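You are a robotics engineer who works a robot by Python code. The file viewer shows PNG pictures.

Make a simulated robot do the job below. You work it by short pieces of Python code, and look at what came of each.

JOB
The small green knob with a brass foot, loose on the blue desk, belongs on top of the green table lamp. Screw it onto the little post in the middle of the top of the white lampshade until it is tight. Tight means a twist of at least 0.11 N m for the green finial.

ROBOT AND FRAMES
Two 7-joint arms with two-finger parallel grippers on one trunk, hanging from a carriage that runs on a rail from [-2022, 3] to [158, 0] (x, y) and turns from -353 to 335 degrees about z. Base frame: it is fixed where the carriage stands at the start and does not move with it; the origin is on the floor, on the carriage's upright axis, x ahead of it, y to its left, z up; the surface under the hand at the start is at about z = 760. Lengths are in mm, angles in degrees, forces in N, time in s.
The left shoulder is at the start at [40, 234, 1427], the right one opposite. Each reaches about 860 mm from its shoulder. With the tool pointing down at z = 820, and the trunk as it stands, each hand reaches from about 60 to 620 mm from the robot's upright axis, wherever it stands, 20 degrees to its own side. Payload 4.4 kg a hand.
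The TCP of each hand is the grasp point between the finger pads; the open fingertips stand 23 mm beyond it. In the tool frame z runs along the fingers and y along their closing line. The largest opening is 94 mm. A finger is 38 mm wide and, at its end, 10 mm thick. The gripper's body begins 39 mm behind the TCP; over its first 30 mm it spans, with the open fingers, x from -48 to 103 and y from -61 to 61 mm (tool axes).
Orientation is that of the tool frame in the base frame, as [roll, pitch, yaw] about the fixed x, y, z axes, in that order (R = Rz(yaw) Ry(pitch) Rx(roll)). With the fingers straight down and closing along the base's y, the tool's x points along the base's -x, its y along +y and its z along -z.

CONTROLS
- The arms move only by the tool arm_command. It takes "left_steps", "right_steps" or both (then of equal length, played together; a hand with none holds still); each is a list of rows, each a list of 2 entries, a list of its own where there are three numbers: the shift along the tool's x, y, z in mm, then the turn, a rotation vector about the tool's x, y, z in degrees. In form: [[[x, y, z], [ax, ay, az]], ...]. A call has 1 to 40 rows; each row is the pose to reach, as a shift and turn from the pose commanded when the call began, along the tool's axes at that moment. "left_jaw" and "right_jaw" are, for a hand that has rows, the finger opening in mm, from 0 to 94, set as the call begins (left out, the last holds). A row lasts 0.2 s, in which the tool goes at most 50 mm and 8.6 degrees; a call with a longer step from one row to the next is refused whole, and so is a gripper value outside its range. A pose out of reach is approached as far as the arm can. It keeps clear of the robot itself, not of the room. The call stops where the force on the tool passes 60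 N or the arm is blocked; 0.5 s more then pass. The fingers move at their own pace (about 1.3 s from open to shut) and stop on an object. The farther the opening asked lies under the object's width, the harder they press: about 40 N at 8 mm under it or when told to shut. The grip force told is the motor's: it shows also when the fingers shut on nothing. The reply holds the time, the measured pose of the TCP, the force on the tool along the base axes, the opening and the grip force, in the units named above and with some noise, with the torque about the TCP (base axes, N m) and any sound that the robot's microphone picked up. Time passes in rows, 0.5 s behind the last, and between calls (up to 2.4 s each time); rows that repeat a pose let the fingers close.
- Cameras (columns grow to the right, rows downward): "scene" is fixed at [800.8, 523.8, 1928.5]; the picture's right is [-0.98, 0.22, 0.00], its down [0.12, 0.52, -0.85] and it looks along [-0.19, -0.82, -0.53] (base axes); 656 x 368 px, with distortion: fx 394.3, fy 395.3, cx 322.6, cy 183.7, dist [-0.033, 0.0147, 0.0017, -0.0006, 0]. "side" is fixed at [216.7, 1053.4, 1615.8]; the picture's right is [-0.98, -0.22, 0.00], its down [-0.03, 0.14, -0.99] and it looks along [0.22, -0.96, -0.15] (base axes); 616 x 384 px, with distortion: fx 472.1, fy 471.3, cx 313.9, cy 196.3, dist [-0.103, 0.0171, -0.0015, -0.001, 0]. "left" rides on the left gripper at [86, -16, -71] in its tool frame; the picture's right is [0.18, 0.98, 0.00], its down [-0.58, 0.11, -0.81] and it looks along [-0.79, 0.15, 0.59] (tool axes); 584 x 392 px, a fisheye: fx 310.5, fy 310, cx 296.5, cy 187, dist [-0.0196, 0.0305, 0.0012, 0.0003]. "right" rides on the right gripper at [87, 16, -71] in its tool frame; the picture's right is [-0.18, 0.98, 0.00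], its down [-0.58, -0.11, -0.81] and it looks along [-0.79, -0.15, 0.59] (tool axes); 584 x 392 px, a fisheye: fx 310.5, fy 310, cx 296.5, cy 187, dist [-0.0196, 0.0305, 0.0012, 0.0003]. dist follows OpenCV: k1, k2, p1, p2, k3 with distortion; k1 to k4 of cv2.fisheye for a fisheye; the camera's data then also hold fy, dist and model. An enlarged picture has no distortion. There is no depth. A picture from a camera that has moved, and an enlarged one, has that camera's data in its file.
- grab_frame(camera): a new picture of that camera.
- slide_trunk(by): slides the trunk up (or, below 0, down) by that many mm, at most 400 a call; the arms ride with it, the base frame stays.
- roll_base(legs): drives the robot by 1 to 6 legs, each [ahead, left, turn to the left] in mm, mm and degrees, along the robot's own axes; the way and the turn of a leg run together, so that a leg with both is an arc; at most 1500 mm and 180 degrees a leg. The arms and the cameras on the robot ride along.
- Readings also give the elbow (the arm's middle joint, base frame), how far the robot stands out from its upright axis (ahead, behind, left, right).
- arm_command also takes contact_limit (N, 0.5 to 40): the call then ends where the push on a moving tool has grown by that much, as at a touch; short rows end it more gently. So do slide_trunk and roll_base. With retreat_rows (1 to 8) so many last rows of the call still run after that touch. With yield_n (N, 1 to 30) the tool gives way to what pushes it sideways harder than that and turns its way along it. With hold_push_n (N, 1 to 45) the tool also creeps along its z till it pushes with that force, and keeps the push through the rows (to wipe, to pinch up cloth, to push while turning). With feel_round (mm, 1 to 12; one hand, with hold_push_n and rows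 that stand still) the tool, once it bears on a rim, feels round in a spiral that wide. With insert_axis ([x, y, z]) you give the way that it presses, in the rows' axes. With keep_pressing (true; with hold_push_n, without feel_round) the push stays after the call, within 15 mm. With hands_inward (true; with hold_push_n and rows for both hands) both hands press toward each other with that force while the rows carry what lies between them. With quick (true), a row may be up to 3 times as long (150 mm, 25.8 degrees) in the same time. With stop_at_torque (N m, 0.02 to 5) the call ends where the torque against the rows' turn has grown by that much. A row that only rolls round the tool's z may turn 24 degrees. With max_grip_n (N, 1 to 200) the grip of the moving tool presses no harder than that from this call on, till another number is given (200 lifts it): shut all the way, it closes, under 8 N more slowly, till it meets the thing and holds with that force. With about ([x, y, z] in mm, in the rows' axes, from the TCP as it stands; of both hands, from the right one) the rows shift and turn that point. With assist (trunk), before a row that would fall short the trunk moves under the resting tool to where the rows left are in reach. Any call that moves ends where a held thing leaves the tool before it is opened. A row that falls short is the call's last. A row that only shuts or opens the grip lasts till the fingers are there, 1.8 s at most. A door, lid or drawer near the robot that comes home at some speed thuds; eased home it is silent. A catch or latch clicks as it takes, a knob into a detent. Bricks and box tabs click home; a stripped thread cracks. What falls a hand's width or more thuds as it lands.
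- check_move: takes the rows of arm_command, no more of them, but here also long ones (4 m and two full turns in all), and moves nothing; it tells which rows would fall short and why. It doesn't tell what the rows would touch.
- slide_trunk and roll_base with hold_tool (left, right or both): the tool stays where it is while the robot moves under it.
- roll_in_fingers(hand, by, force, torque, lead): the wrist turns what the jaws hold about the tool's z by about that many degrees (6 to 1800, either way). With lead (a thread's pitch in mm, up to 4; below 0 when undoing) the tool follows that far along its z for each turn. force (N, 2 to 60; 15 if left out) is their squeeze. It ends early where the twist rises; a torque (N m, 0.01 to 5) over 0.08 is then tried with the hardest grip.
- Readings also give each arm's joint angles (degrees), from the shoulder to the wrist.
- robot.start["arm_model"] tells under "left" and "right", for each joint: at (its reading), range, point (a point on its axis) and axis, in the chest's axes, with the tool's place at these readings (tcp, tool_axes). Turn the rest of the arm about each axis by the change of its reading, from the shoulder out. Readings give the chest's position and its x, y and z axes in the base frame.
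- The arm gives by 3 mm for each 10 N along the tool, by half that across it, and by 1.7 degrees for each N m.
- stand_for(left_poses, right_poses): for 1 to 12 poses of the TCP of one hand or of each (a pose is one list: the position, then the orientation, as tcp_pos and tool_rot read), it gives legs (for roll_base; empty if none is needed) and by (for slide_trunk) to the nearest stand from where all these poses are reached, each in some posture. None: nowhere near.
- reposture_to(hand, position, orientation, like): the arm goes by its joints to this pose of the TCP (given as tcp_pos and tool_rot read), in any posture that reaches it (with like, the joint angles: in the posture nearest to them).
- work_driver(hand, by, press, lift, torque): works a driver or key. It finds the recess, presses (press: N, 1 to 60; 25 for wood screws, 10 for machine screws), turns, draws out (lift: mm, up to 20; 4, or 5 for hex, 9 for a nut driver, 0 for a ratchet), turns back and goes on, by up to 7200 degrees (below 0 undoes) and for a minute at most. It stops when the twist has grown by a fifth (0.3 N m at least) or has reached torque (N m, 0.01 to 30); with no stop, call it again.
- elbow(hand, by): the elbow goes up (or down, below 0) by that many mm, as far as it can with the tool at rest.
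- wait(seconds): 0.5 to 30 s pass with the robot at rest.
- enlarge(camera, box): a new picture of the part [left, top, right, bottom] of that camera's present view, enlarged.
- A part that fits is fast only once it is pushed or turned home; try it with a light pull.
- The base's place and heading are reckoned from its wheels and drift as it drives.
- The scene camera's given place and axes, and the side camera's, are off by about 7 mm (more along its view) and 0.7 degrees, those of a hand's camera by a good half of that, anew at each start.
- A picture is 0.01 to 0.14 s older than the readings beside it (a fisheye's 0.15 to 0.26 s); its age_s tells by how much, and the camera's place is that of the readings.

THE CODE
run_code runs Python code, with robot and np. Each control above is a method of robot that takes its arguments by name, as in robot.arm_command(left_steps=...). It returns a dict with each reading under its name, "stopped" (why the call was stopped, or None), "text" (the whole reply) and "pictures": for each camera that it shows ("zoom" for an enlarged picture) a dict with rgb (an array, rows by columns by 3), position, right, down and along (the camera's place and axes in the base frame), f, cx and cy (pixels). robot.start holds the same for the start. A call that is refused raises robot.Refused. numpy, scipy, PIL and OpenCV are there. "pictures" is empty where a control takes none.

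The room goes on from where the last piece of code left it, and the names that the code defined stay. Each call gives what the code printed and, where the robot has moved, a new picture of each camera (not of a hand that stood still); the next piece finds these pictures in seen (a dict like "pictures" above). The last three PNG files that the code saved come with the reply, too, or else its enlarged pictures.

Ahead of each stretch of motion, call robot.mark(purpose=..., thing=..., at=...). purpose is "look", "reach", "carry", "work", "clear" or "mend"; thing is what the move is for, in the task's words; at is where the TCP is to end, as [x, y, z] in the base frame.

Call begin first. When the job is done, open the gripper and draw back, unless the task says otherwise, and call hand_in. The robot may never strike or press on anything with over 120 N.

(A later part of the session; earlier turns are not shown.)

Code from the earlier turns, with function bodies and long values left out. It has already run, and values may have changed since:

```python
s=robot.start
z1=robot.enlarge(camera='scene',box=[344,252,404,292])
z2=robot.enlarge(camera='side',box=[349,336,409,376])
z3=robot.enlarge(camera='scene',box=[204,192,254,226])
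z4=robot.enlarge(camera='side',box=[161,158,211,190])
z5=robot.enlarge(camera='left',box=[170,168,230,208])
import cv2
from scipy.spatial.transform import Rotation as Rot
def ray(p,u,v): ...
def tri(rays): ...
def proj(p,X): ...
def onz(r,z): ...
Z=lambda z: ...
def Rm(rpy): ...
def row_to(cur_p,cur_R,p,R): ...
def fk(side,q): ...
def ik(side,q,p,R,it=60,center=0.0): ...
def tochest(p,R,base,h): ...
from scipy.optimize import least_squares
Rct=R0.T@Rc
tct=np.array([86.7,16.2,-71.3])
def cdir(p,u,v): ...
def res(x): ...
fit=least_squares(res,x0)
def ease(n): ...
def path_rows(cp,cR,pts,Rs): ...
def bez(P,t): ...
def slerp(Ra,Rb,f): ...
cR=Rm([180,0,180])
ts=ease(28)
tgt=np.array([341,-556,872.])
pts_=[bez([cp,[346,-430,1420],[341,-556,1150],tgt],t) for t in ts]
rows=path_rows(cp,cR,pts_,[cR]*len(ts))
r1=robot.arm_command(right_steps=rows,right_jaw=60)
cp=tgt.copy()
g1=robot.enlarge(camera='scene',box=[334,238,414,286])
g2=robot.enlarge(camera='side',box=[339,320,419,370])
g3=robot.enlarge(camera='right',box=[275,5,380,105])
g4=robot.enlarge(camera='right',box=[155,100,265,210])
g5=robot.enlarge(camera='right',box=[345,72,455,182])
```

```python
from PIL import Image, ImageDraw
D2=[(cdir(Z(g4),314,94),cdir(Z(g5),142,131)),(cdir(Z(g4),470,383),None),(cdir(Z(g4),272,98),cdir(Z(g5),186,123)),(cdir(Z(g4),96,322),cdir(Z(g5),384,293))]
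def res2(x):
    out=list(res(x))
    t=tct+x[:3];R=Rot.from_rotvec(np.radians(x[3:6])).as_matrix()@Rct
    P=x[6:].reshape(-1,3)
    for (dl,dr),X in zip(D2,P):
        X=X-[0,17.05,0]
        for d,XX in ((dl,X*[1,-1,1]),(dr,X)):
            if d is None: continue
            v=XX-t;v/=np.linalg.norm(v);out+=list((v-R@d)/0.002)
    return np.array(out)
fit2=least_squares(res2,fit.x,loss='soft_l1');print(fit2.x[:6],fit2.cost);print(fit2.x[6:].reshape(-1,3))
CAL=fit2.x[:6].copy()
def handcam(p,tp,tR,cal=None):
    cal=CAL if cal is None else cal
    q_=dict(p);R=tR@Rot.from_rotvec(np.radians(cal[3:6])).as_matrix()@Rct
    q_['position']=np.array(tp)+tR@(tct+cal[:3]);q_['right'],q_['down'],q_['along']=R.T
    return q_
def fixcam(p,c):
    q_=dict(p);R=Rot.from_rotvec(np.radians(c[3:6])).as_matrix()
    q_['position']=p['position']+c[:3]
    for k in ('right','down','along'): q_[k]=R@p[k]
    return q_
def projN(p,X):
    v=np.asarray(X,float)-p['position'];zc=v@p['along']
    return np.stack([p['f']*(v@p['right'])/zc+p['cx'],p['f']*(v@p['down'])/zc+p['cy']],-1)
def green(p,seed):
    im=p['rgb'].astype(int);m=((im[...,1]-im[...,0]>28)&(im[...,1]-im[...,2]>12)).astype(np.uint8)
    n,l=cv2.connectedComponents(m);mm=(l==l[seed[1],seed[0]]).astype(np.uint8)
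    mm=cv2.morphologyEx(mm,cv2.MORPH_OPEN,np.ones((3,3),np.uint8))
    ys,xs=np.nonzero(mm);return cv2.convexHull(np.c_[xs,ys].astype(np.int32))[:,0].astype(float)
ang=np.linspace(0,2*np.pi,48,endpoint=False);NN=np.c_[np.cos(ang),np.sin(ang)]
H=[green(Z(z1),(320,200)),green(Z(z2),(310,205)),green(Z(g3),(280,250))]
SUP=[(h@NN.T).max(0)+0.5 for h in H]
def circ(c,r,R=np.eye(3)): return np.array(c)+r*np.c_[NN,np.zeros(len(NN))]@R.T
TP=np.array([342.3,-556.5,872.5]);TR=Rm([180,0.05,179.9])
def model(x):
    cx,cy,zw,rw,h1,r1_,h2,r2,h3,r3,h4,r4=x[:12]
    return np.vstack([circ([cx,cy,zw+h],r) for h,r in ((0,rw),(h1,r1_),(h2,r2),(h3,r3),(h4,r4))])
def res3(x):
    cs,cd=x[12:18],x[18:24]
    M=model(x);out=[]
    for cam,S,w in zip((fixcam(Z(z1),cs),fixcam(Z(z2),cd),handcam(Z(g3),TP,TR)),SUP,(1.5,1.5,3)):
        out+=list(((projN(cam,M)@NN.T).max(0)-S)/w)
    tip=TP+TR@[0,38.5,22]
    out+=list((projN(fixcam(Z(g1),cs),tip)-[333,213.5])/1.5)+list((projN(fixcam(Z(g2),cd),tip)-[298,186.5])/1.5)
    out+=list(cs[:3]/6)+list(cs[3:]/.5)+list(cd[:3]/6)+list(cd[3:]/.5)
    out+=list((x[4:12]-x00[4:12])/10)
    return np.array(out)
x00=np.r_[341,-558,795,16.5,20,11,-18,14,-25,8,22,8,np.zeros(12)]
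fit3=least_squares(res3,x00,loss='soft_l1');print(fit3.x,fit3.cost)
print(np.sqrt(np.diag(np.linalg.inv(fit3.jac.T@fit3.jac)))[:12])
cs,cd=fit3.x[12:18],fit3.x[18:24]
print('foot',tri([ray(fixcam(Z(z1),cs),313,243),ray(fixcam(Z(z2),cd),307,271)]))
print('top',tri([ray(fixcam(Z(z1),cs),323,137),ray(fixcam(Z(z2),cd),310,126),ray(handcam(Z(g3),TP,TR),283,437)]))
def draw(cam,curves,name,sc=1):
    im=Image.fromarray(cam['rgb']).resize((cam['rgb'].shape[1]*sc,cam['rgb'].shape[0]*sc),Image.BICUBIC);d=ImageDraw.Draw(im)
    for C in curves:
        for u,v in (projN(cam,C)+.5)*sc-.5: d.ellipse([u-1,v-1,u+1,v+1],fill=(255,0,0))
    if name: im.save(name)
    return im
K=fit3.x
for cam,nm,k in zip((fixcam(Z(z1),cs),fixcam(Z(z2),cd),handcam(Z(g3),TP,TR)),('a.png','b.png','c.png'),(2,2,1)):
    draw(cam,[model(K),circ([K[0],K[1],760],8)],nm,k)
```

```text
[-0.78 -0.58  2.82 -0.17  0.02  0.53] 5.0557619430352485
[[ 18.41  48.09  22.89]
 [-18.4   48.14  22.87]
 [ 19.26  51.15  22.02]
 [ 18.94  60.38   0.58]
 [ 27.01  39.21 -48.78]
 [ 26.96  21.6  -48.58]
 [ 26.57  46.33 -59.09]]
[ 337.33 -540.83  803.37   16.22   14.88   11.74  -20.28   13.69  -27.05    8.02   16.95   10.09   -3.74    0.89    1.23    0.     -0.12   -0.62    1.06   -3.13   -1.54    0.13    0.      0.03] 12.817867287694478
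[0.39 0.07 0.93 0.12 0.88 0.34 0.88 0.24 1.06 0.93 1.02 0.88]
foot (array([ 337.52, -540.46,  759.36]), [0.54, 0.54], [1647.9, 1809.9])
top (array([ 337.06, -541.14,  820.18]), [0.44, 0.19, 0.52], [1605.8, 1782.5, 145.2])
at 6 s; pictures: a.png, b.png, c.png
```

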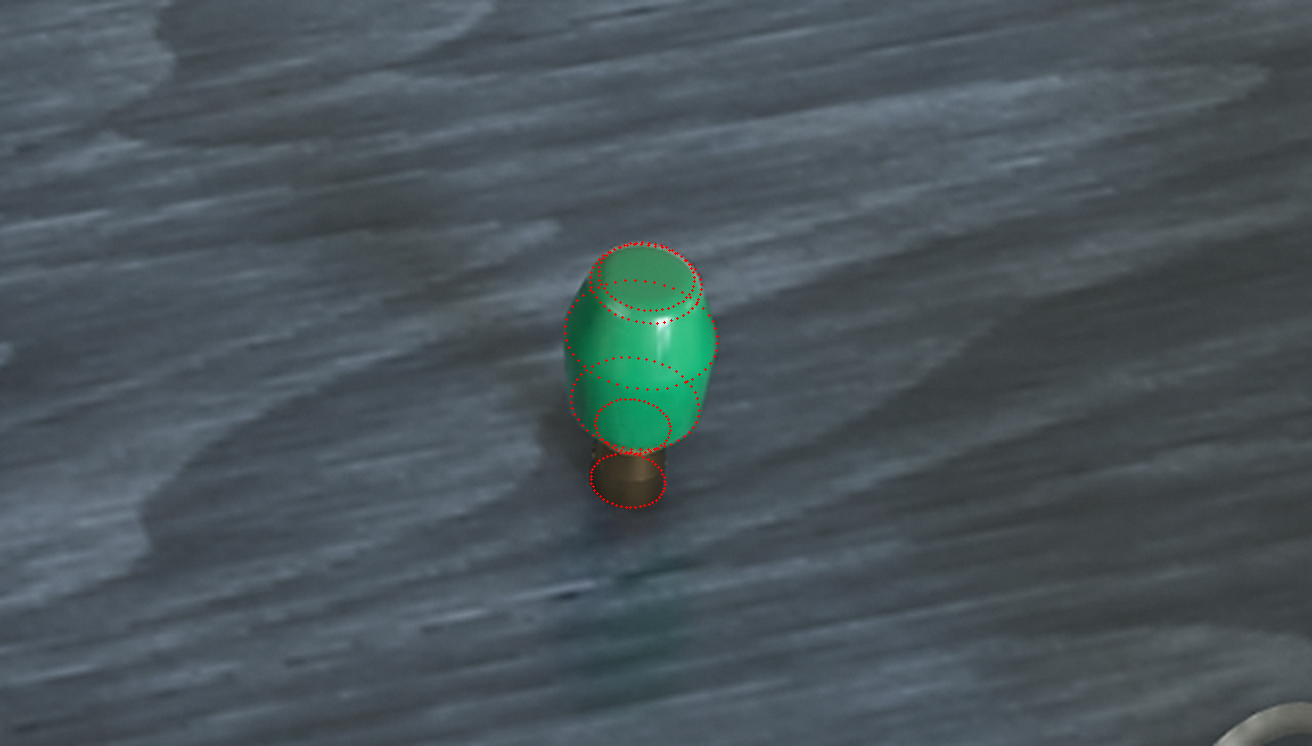

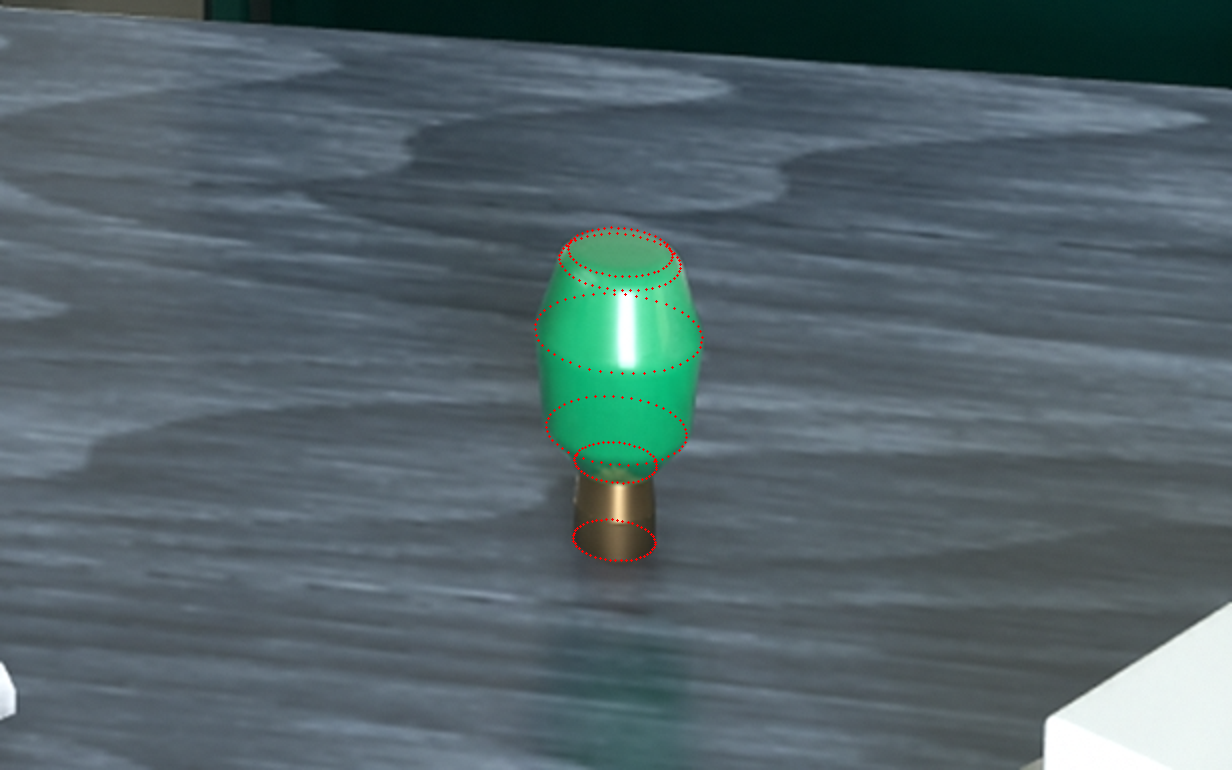

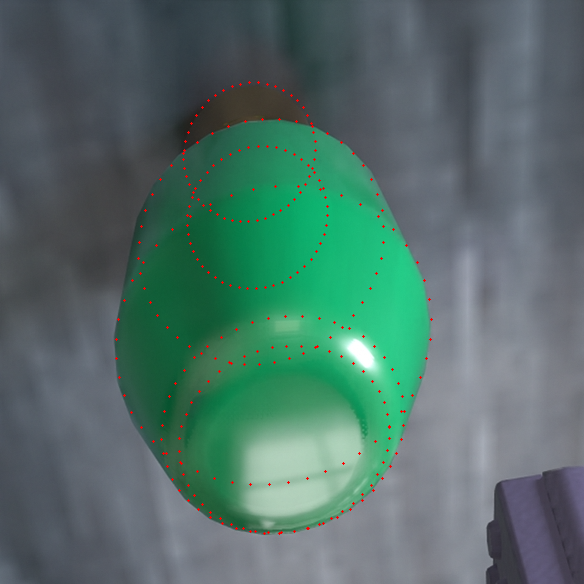

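```python
d=np.array([K[0],K[1],801.5])-TP
print(d)
ts=ease(8)
pts_=[bez([np.zeros(3),[d[0],d[1],-12],[d[0],d[1],-35],d],t) for t in ts]
print(np.array(pts_))
rows=[[list(map(float,TR.T@p)),[0,0,0]] for p in pts_]
robot.mark(purpose='reach',thing='small green knob with a brass foot',at=(TP+d).tolist())
r2=robot.arm_command(right_steps=rows)
def show(r):
    print('\n'.join(l for l in r['text'].split('\n') if not l.startswith('left_')));print('stopped:',r['stopped'])
show(r2)
h1=robot.enlarge(camera='scene',box=[344,248,404,286])
h2=robot.enlarge(camera='side',box=[349,332,409,370])
h3=robot.enlarge(camera='right',box=[195,60,425,270])
```

```text
[ -4.97  15.67 -71.  ]
[[ -0.61   1.93  -1.61]
 [ -1.98   6.26  -6.44]
 [ -3.38  10.66 -14.76]
 [ -4.35  13.71 -26.5 ]
 [ -4.81  15.17 -40.67]
 [ -4.95  15.61 -55.07]
 [ -4.97  15.66 -66.43]
 [ -4.97  15.67 -71.  ]]
t: 8.0
right_tcp_pos: [337.0, -540.0, 801.1]
right_tool_rot: [180.0, 0.0, 179.9]
right_ft_force: [0.3, 0.5, -0.1]
right_ft_torque: [-0.02, 0.02, 0.02]
right_finger_gap: 59.8
right_finger_force: 0.0
right_joint angles: [10.8, 53.4, -47.9, 62.9, 65.0, -47.4, 2.3]
right_elbow: [106.5, -518.6, 1194.6]
right joints allow a turn about the tool's z of: [260.0, -180.0]
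trunk travel left (down, up): [-564.0, 206.0]
robot x, y, heading: [-2.0, -1.6, 0.3]
stands out: [573.0, 94.0, 296.0, 610.0]
chest position: [-0.5, 0.4, 1425.9]
chest axes: [[1.0, 0.0, 0.0], [0.0, 1.0, 0.0001], [0.0, -0.0001, 1.0]]
stopped: None
at 8 s; pictures: scene, right, side, 045_zoom.png, 046_zoom.png, 047_zoom.png
```

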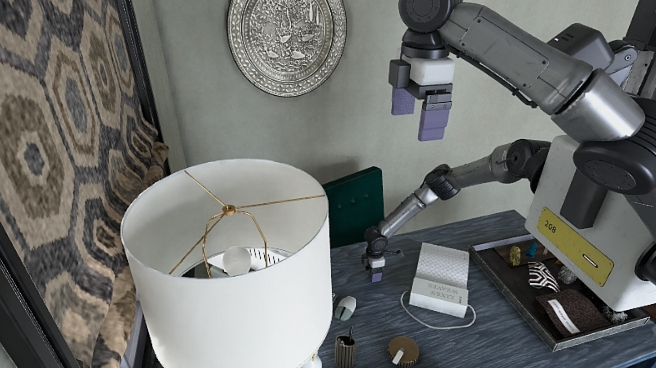

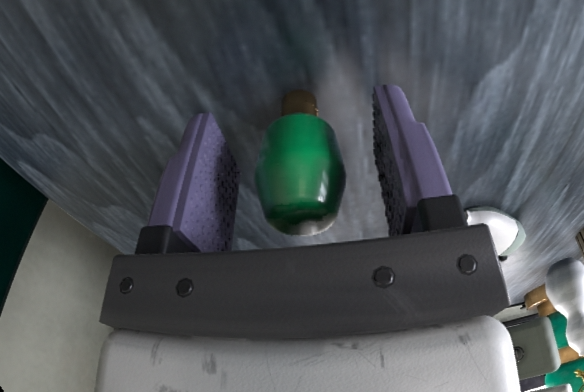

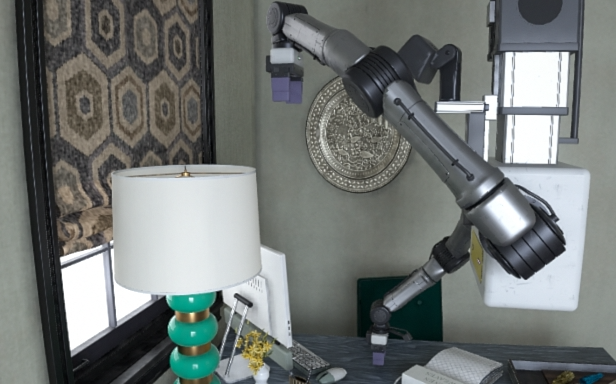

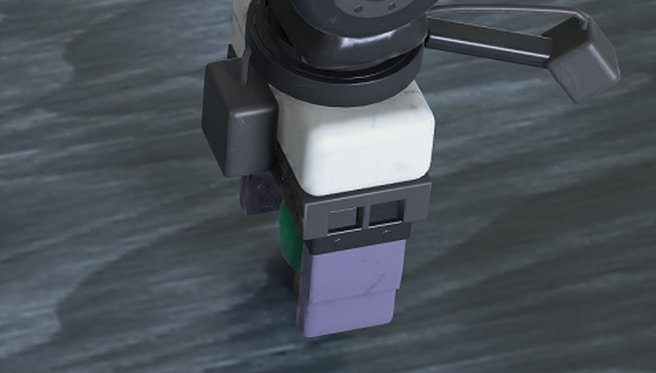

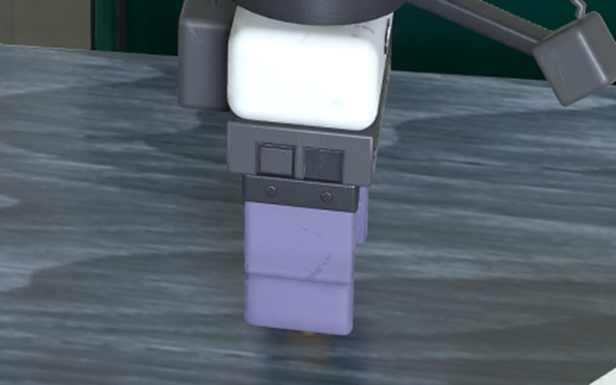

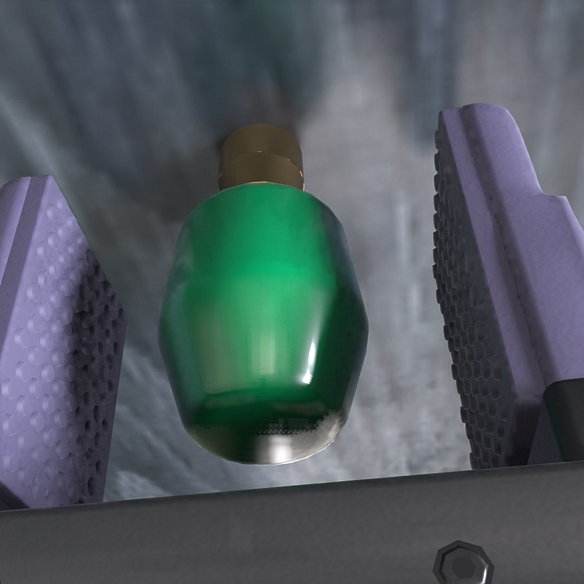

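```python
I3=np.eye(3)
def toolcam(p): return handcam(p,np.zeros(3),I3)
def knob_t(c,R=I3):
    # c: centre of widest ring in the tool frame; z toward the foot
    prof=[(0,K[3]),(-K[4],K[5]),(-K[6],K[7]),(-K[10],K[11]),(43.7,8.0)]
    return [circ(np.array(c)+R@[0,0,h],r,R) for h,r in prof]
draw(toolcam(Z(h3)),knob_t([0,0,-1.9]),'a.png',2)
```

```text
at 8 s; pictures: a.png
```

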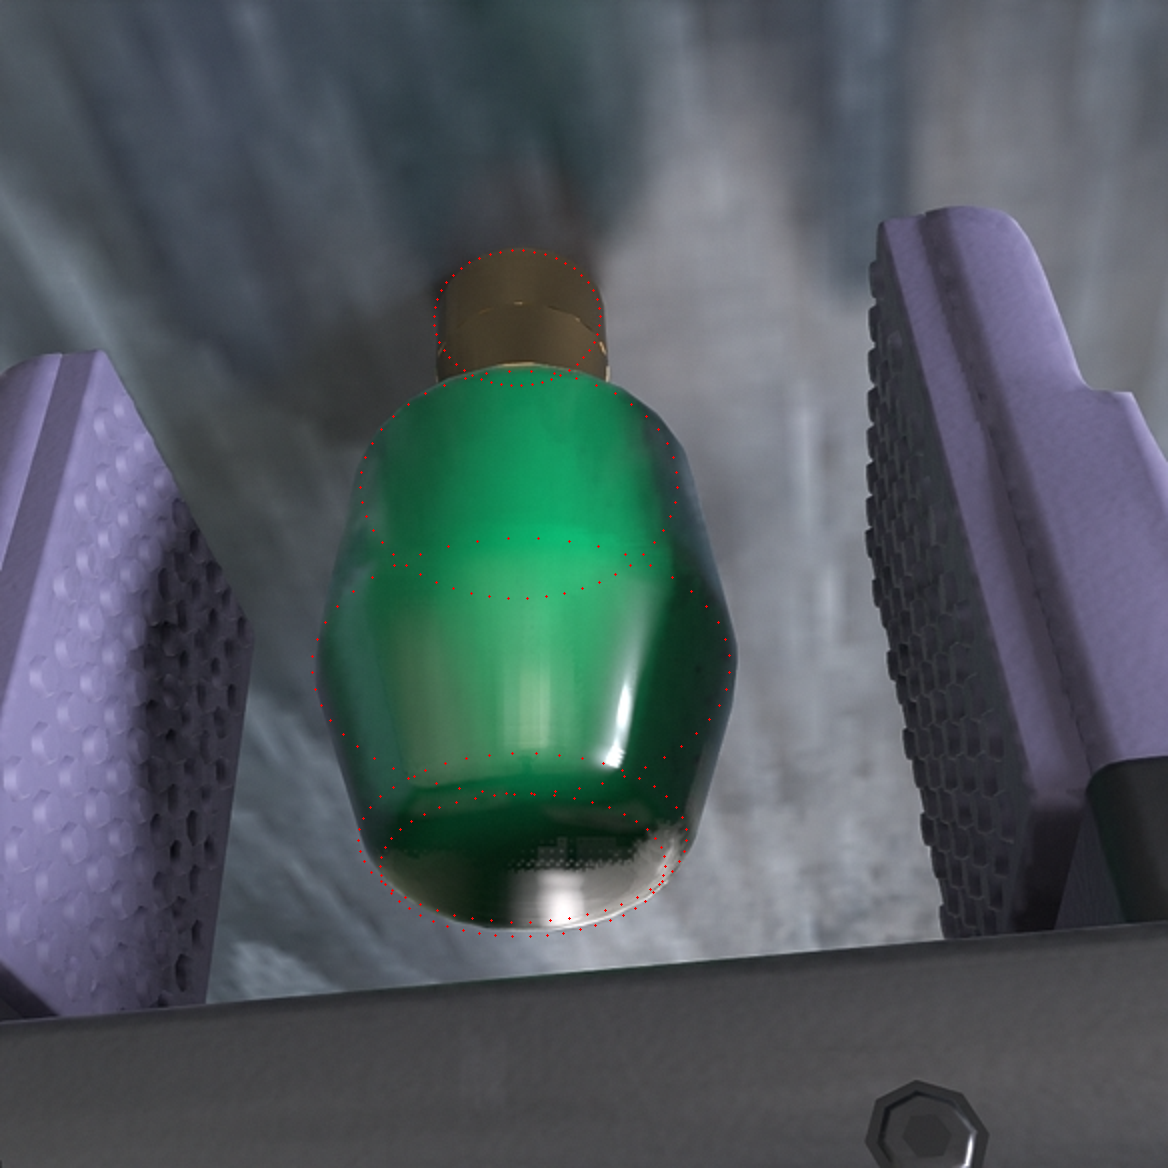

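```python
robot.mark(purpose='reach',thing='small green knob with a brass foot',at=[337.3,-540.6,801.5])
r3=robot.arm_command(right_steps=[[[0,0,0],[0,0,0]]],right_jaw=0,max_grip_n=20)
show(r3)
h4=robot.enlarge(camera='right',box=[195,60,425,270])
draw(toolcam(Z(h4)),knob_t([0,0,-1.9]),'a.png',2)
```

```text
t: 9.9
right_tcp_pos: [337.8, -540.4, 800.8]
right_tool_rot: [180.0, 0.0, 179.9]
right_ft_force: [0.6, -0.4, 0.1]
right_mean force: [0.1, 0.09, -0.11]
right_ft_torque: [0.0, -0.06, 0.02]
right_finger_gap: 31.2
right_finger_force: 17.3
right_joint angles: [10.8, 53.4, -47.9, 62.8, 65.0, -47.4, 2.1]
right_elbow: [106.5, -518.6, 1194.6]
right joints allow a turn about the tool's z of: [260.0, -180.0]
trunk travel left (down, up): [-564.0, 206.0]
robot x, y, heading: [-2.0, -1.6, 0.3]
stands out: [573.0, 94.0, 296.0, 610.0]
chest position: [-0.5, 0.4, 1425.9]
chest axes: [[1.0, 0.0, 0.0], [0.0, 1.0, 0.0], [0.0, 0.0, 1.0]]
stopped: None
at 10 s; pictures: scene, right, side, a.png
```

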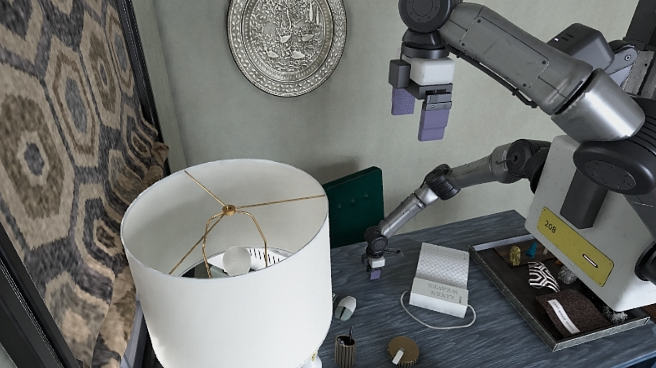

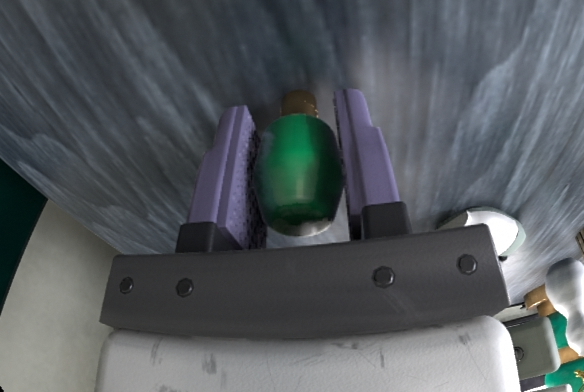

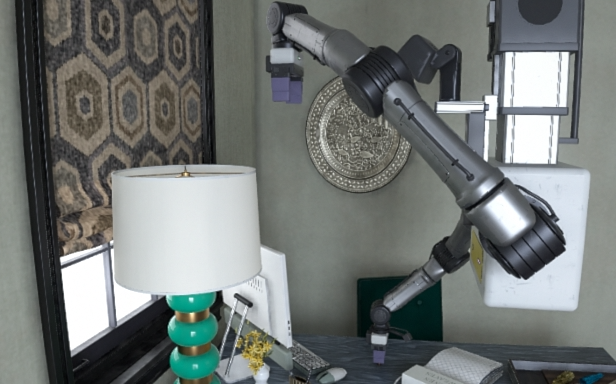

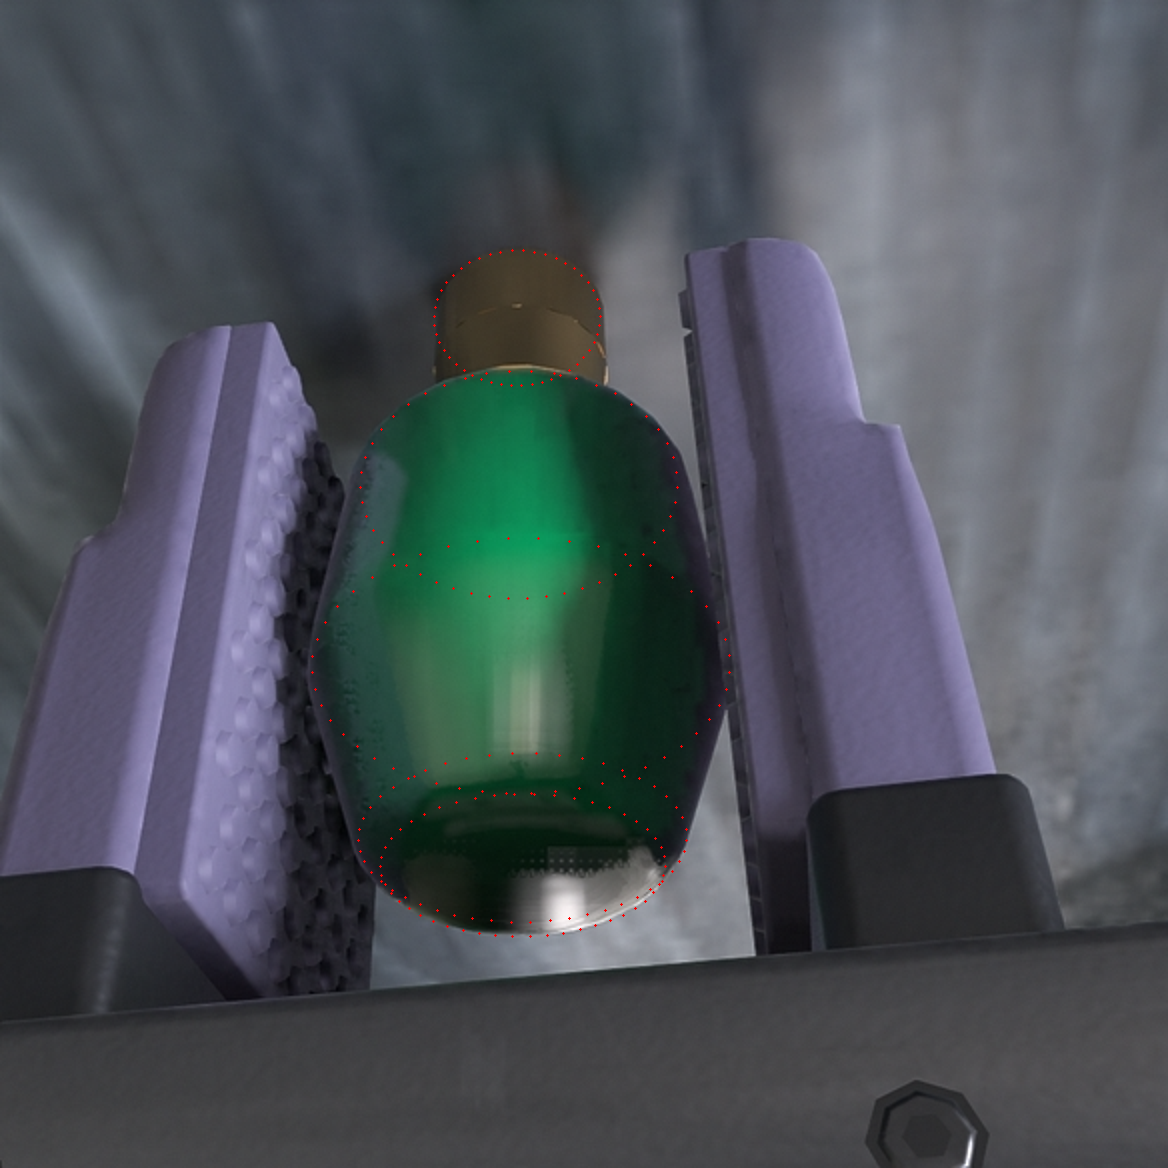

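```python
print('post',tri([ray(fixcam(Z(z3),cs),320,146),ray(fixcam(Z(z4),cd),303.5,142),ray(Z(z5),284.5,339)]))
POST=tri([ray(fixcam(Z(z3),cs),320,146),ray(fixcam(Z(z4),cd),303.5,142)]);print(POST);POST=POST[0]
pc,_=tochest([POST[0],POST[1],1590],I3,(150,0,30),1426+190);print(pc)
cp=np.array([337.4,-540.4,801.2]);cR=Rm([180,0,179.9])
tgt=pc+[0,0,1426]
ts=ease(24)
pts_=[bez([cp,cp+[0,0,250],[400,-490,1340],tgt],t) for t in ts]
print(np.array(pts_)[::2],np.linalg.norm(np.diff([cp]+pts_,axis=0),axis=1).max())
rows=path_rows(cp,cR,pts_,[cR]*len(ts))
print(robot.check_move(right_steps=rows)['text'])
```

```text
post (array([ 831.48,  -99.88, 1501.1 ]), [3.11, 2.84, 0.47], [758.3, 1308.5, 484.8])
(array([ 831.9 , -101.62, 1500.55]), [2.91, 2.91], [760.0, 1310.3])
[ 539.74 -428.95  -26.  ]
[[ 337.4  -540.4   805.  ]
 [ 337.75 -540.12  833.62]
 [ 339.78 -538.56  886.38]
 [ 345.46 -534.35  957.98]
 [ 356.66 -526.52 1041.68]
 [ 374.59 -514.77 1129.3 ]
 [ 399.38 -499.65 1212.19]
 [ 429.8  -482.44 1282.81]
 [ 463.21 -464.91 1336.31]
 [ 495.62 -449.03 1371.57]
 [ 522.15 -436.76 1391.02]
 [ 537.62 -429.88 1399.07]] 45.29218383447249
every row is in reach
at 10 s; pictures: scene, side
```

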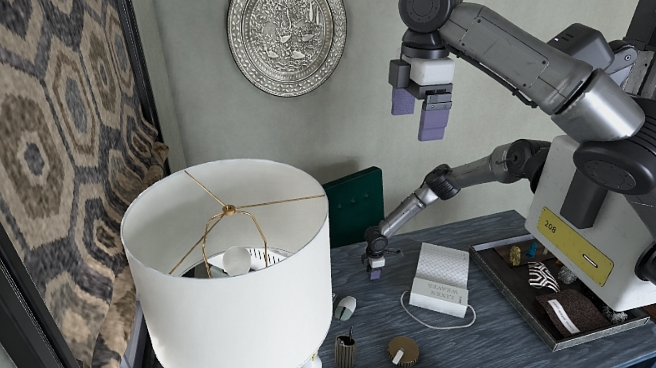

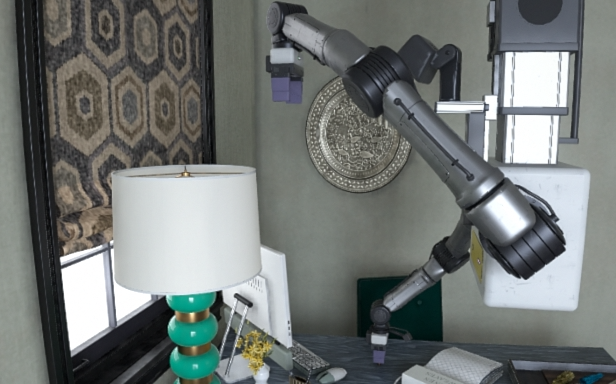

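```python
robot.mark(purpose='carry',thing='small green knob with a brass foot',at=(tgt+[0,0,190]).tolist())
r4=robot.arm_command(right_steps=rows)
show(r4)
if r4['stopped'] is None and r4['right_finger_gap']>28:
    r5=robot.slide_trunk(by=190); show(r5)
```

```text
t: 12.0
right_tcp_pos: [343.1, -535.3, 936.3]
right_tool_rot: [-179.9, 0.1, 179.9]
right_ft_force: [-0.2, 0.3, -0.3]
right_ft_torque: [0.01, 0.0, -0.03]
right_finger_gap: 7.6
right_finger_force: 0.1
right_joint angles: [7.4, 71.0, -43.7, 90.5, 66.7, -56.4, 16.5]
right_elbow: [81.9, -581.8, 1290.7]
right joints allow a turn about the tool's z of: [160.0, -190.0]
trunk travel left (down, up): [-564.0, 206.0]
robot x, y, heading: [-2.0, -1.6, 0.3]
stands out: [573.0, 94.0, 296.0, 651.0]
chest position: [-0.5, 0.5, 1425.9]
chest axes: [[1.0, 0.0, 0.0], [0.0, 1.0, 0.0001], [0.0, -0.0001, 1.0]]
stopped in row 7 (right hand): the held thing left the tool; the commanded pose is now the measured one
stopped: stopped in row 7 (right hand): the held thing left the tool; the commanded pose is now the measured one
at 12 s; pictures: scene, right, side
```

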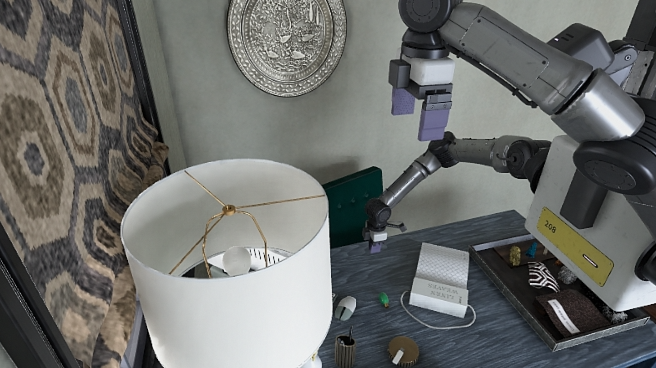

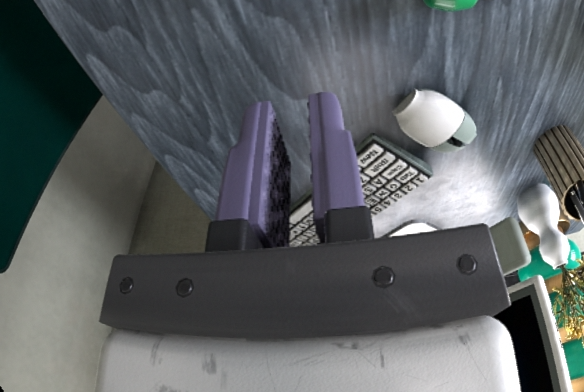

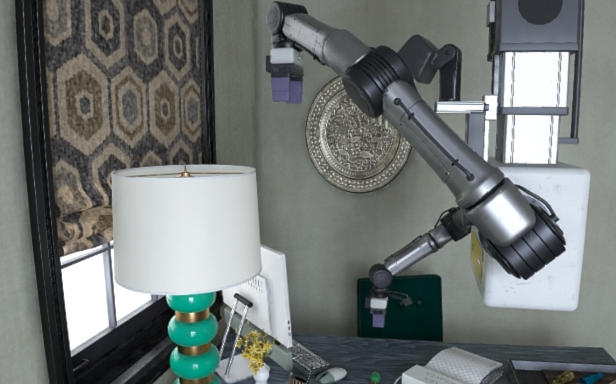

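```python
m0=robot.grab_frame(camera='scene')
m1=robot.enlarge(camera='scene',box=[325,260,445,335])
m2=robot.enlarge(camera='side',box=[330,330,420,384])
m3=robot.enlarge(camera='right',box=[380,0,520,100])
print(m1['text'])
```

```text
4.94 times; it has an f, cx and cy of its own
at 12 s; pictures: 057_zoom.png, 058_zoom.png, 059_zoom.png
```

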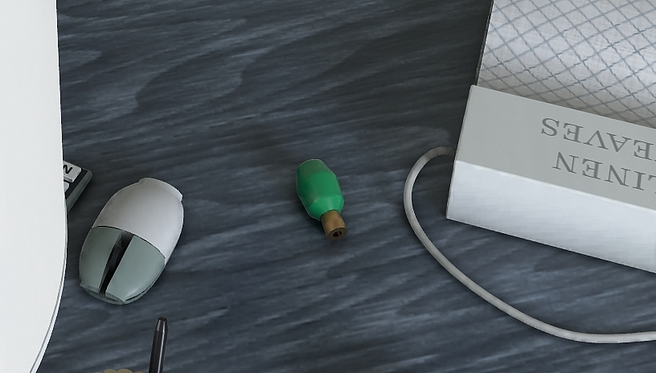

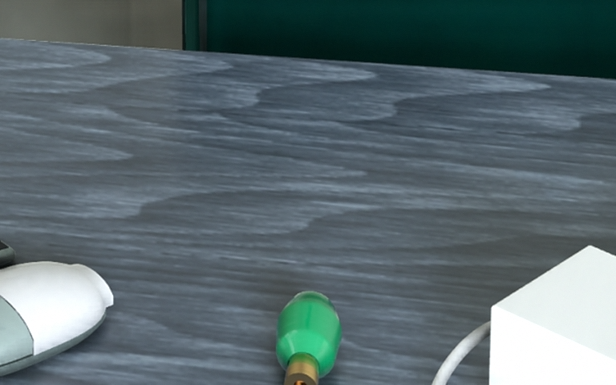

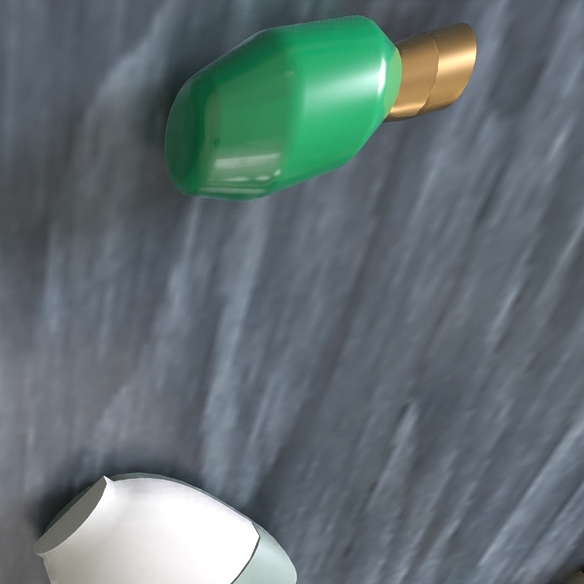

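```python
print(r4.keys())
def crop(p,box,k): return Image.fromarray(p['rgb']).crop(box).resize(((box[2]-box[0])*k,(box[3]-box[1])*k),Image.BICUBIC)
bx=(325,235,485,345)
ims=[crop(p,bx,4) for p in (s['pictures']['scene'],r4['pictures']['scene'],m0['pictures']['scene'])]
W=Image.new('RGB',(640*3,440));[W.paste(i,(640*k,0)) for k,i in enumerate(ims)];W.save('a.png')
TP=np.array(r4['right_tcp_pos']);TR=Rm(r4['right_tool_rot'])
m4=robot.enlarge(camera='scene',box=[355,280,415,318])
cams=[fixcam(Z(m4),cs),fixcam(Z(m2),cd),handcam(Z(m3),TP,TR)]
c0=tri([ray(fixcam(Z(m1),cs),318,182),ray(cams[1],309,328),ray(cams[2],265,112)]);print(c0);c0=c0[0]
seed=projN(cams[0],c0).astype(int)
Hs=[green(cams[0],seed),green(cams[1],(315,340)),green(cams[2],(330,50))]
SS=[(h@NN.T).max(0)+.5 for h in Hs]
def axisR(az,el):
    zz=np.array([np.cos(np.radians(el))*np.cos(np.radians(az)),np.cos(np.radians(el))*np.sin(np.radians(az)),np.sin(np.radians(el))])
    yy=np.cross([0,0,1],zz);yy/=np.linalg.norm(yy);return np.c_[np.cross(yy,zz),yy,zz]
def gmodel(c,R): return np.vstack(knob_t(c,R)[:4]+[circ(np.array(c)+R@[0,0,27.05],8.02,R)])
def res4(x):
    M=gmodel(x[:3],axisR(*x[3:5]));out=[]
    for k,(cam,S) in enumerate(zip(cams,SS)):
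        off=x[5+2*k:7+2*k] if k<2 else 0
        out+=list((((projN(cam,M)+off)@NN.T).max(0)-S)/2)
    return np.r_[out,x[5:]/1.5]
f4=least_squares(res4,np.r_[c0,105,-7,0,0,0,0],loss='soft_l1');print(f4.x,f4.cost)
L=f4.x
draw(cams[0],knob_t(L[:3],axisR(*L[3:5])),'b.png',2);draw(cams[2],knob_t(L[:3],axisR(*L[3:5])),'c.png',2)
```

```text
dict_keys(['stopped', 'text', 't', 'left_tcp_pos', 'left_tool_rot', 'left_ft_force', 'left_ft_torque', 'left_finger_gap', 'left_finger_force', 'left_joint angles', 'left_elbow', 'right_tcp_pos', 'right_tool_rot', 'right_ft_force', 'right_ft_torque', 'right_finger_gap', 'right_finger_force', 'right_joint angles', 'right_elbow', "right joints allow a turn about the tool's z of", 'trunk travel left (down, up)', 'robot x, y, heading', 'stands out', 'chest position', 'chest axes', 'stopped in row 7 (right hand)', 'pictures'])
Traceback (most recent call last):
  File "code21", line 5, in <module>
    ims=[crop(p,bx,4) for p in (s['pictures']['scene'],r4['pictures']['scene'],m0['pictures']['scene'])]
                                                       ~~~~~~~~~~~~~~^^^^^^^^^
KeyError: 'scene'
at 12 s; pictures: none, as the robot has not moved
```

```python
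print(seen.keys())
ims=[crop(p,bx,4) for p in (s['pictures']['scene'],seen['scene'],m0['pictures']['scene'])]
W=Image.new('RGB',(640*3,440));[W.paste(i,(640*k,0)) for k,i in enumerate(ims)];W.save('a.png')
TP=np.array(r4['right_tcp_pos']);TR=Rm(r4['right_tool_rot'])
m4=robot.enlarge(camera='scene',box=[355,280,415,318])
cams=[fixcam(Z(m4),cs),fixcam(Z(m2),cd),handcam(Z(m3),TP,TR)]
c0=tri([ray(fixcam(Z(m1),cs),318,182),ray(cams[1],309,328),ray(cams[2],265,112)]);print(c0);c0=c0[0]
seed=projN(cams[0],c0).astype(int)
Hs=[green(cams[0],seed),green(cams[1],(315,340)),green(cams[2],(330,50))]
SS=[(h@NN.T).max(0)+.5 for h in Hs]
def axisR(az,el):
    zz=np.array([np.cos(np.radians(el))*np.cos(np.radians(az)),np.cos(np.radians(el))*np.sin(np.radians(az)),np.sin(np.radians(el))])
    yy=np.cross([0,0,1],zz);yy/=np.linalg.norm(yy);return np.c_[np.cross(yy,zz),yy,zz]
def gmodel(c,R): return np.vstack(knob_t(c,R)[:4]+[circ(np.array(c)+R@[0,0,27.05],8.02,R)])
def res4(x):
    M=gmodel(x[:3],axisR(*x[3:5]));out=[]
    for k,(cam,S) in enumerate(zip(cams,SS)):
        off=x[5+2*k:7+2*k] if k<2 else 0
        out+=list((((projN(cam,M)+off)@NN.T).max(0)-S)/2)
    return np.r_[out,x[5:]/1.5]
f4=least_squares(res4,np.r_[c0,105,-7,0,0,0,0],loss='soft_l1');print(f4.x,f4.cost)
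L=f4.x
draw(cams[0],knob_t(L[:3],axisR(*L[3:5])),'b.png',2);draw(cams[2],knob_t(L[:3],axisR(*L[3:5])),'c.png',2)
```

```text
dict_keys(['scene', 'right', 'left', 'side'])
(array([ 338.29, -419.96,  778.45]), [1.61, 1.33, 1.07], [1558.3, 1695.5, 260.1])
[ 339.54 -419.5   775.38   90.3    -3.66    0.27   -5.46    1.27   -2.8 ] 41.477505549365034
at 12 s; pictures: a.png, b.png, c.png
```

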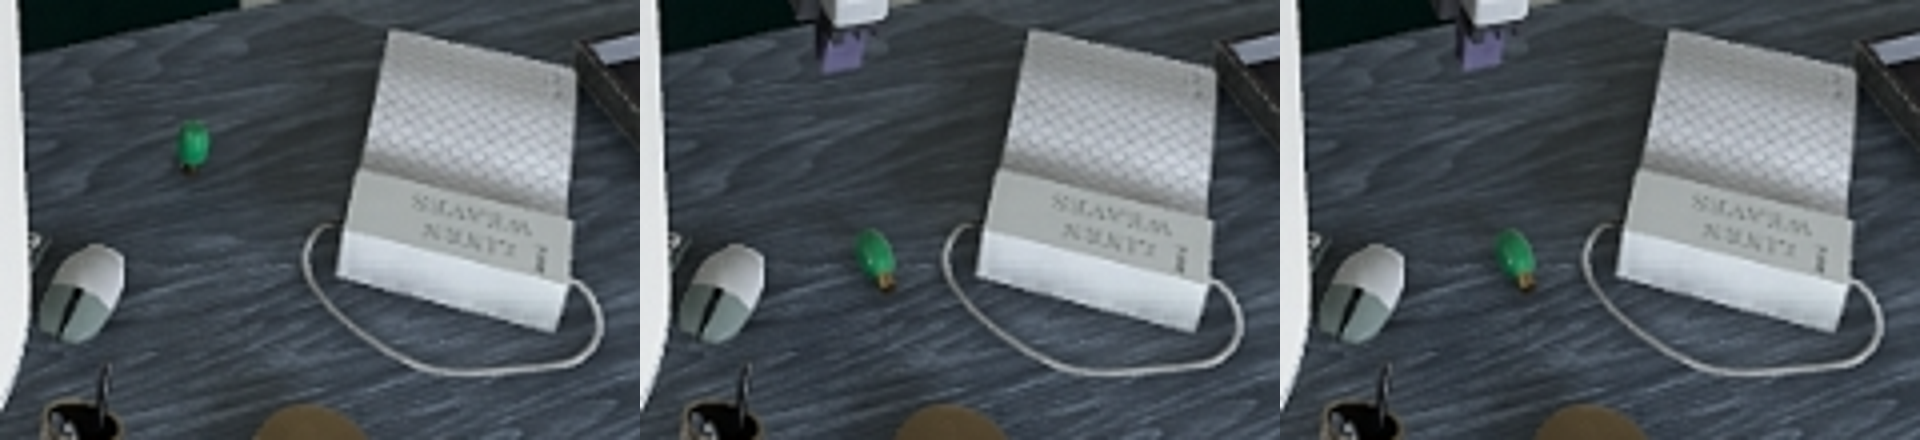

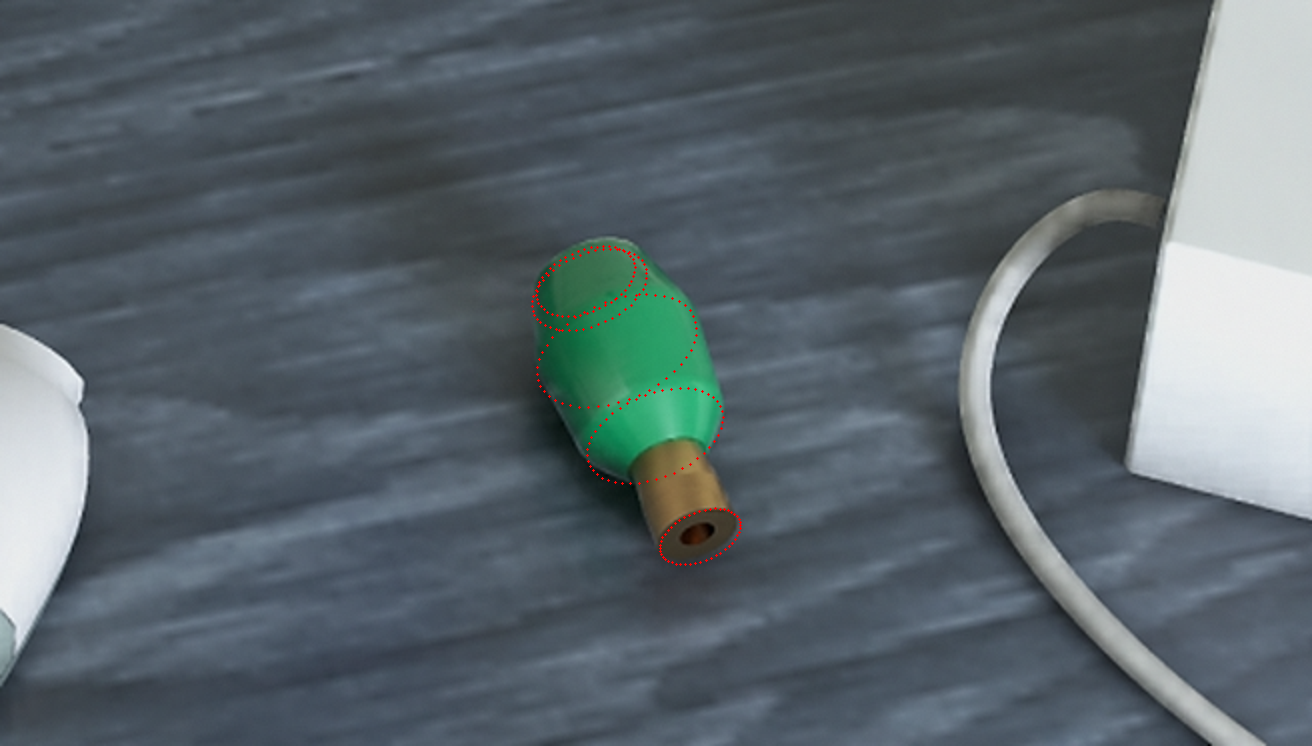

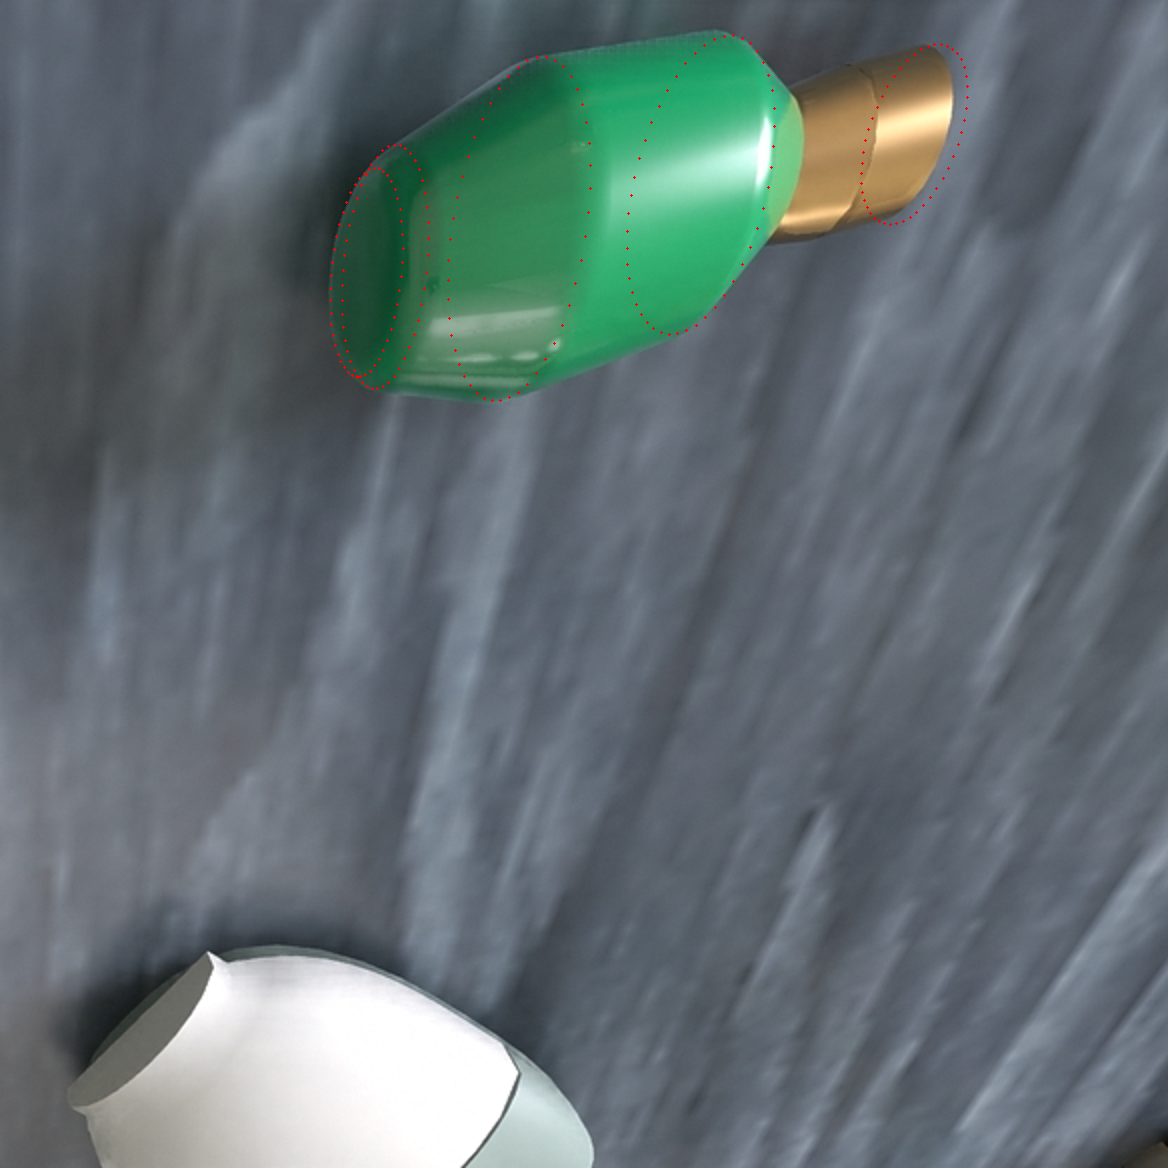

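```python
gr=robot.grab_frame(camera='right')['pictures']['right']
Image.fromarray(gr['rgb']).save('a.png');print(gr['position'],seen['right']['position'],gr['age_s'])
n3=robot.enlarge(camera='right',box=[380,0,520,100]); n4=robot.enlarge(camera='scene',box=[355,280,415,318])
print(np.abs((green(Z(n3),(330,50))@NN.T).max(0)+.5-SS[2]).max(), np.abs((green(Z(n4),seed)@NN.T).max(0)+.5-SS[0]).max())
def whole(p,seed):
    im=cv2.GaussianBlur(p['rgb'],(3,3),0).astype(int)
    m=(((im[...,1]-im[...,0]>28)&(im[...,1]-im[...,2]>12))|(im[...,0]-im[...,2]>8)).astype(np.uint8)
    m=cv2.morphologyEx(m,cv2.MORPH_CLOSE,np.ones((5,5),np.uint8))
    n,l=cv2.connectedComponents(m);mm=(l==l[seed[1],seed[0]]).astype(np.uint8)
    ys,xs=np.nonzero(mm);return cv2.convexHull(np.c_[xs,ys].astype(np.int32))[:,0].astype(float)
SW=[(whole(cams[0],seed)@NN.T).max(0)+.5,None,(whole(cams[2],(330,50))@NN.T).max(0)+.5]
def res5(x):
    out=list(res4(x[:9]));R=axisR(*x[3:5])
    M=np.vstack([gmodel(x[:3],R),circ(x[:3]+R@[0,0,x[9]],x[10],R)])
    out+=list((((projN(cams[0],M)+x[5:7])@NN.T).max(0)-SW[0])/2)+list((((projN(cams[2],M))@NN.T).max(0)-SW[2])/2)
    out+=[(x[9]-43.7)/.5,(x[10]-8)/.3]
    return np.array(out)
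f5=least_squares(res5,np.r_[L,43.7,8],loss='soft_l1');print(f5.x,f5.cost);L=f5.x
draw(cams[2],knob_t(L[:3],axisR(*L[3:5])),'c.png',2)
```

```text
[ 256.1 -518.1 1009.6] [ 255.8 -520.2 1008.9] 0.191
0.3826834323650985 0.2610523844400632
[ 339.47 -419.38  775.86   89.89   -6.49    0.11   -4.07    1.08   -2.02   43.22    7.78] 53.46120784737994
at 12 s; pictures: a.png, c.png
```

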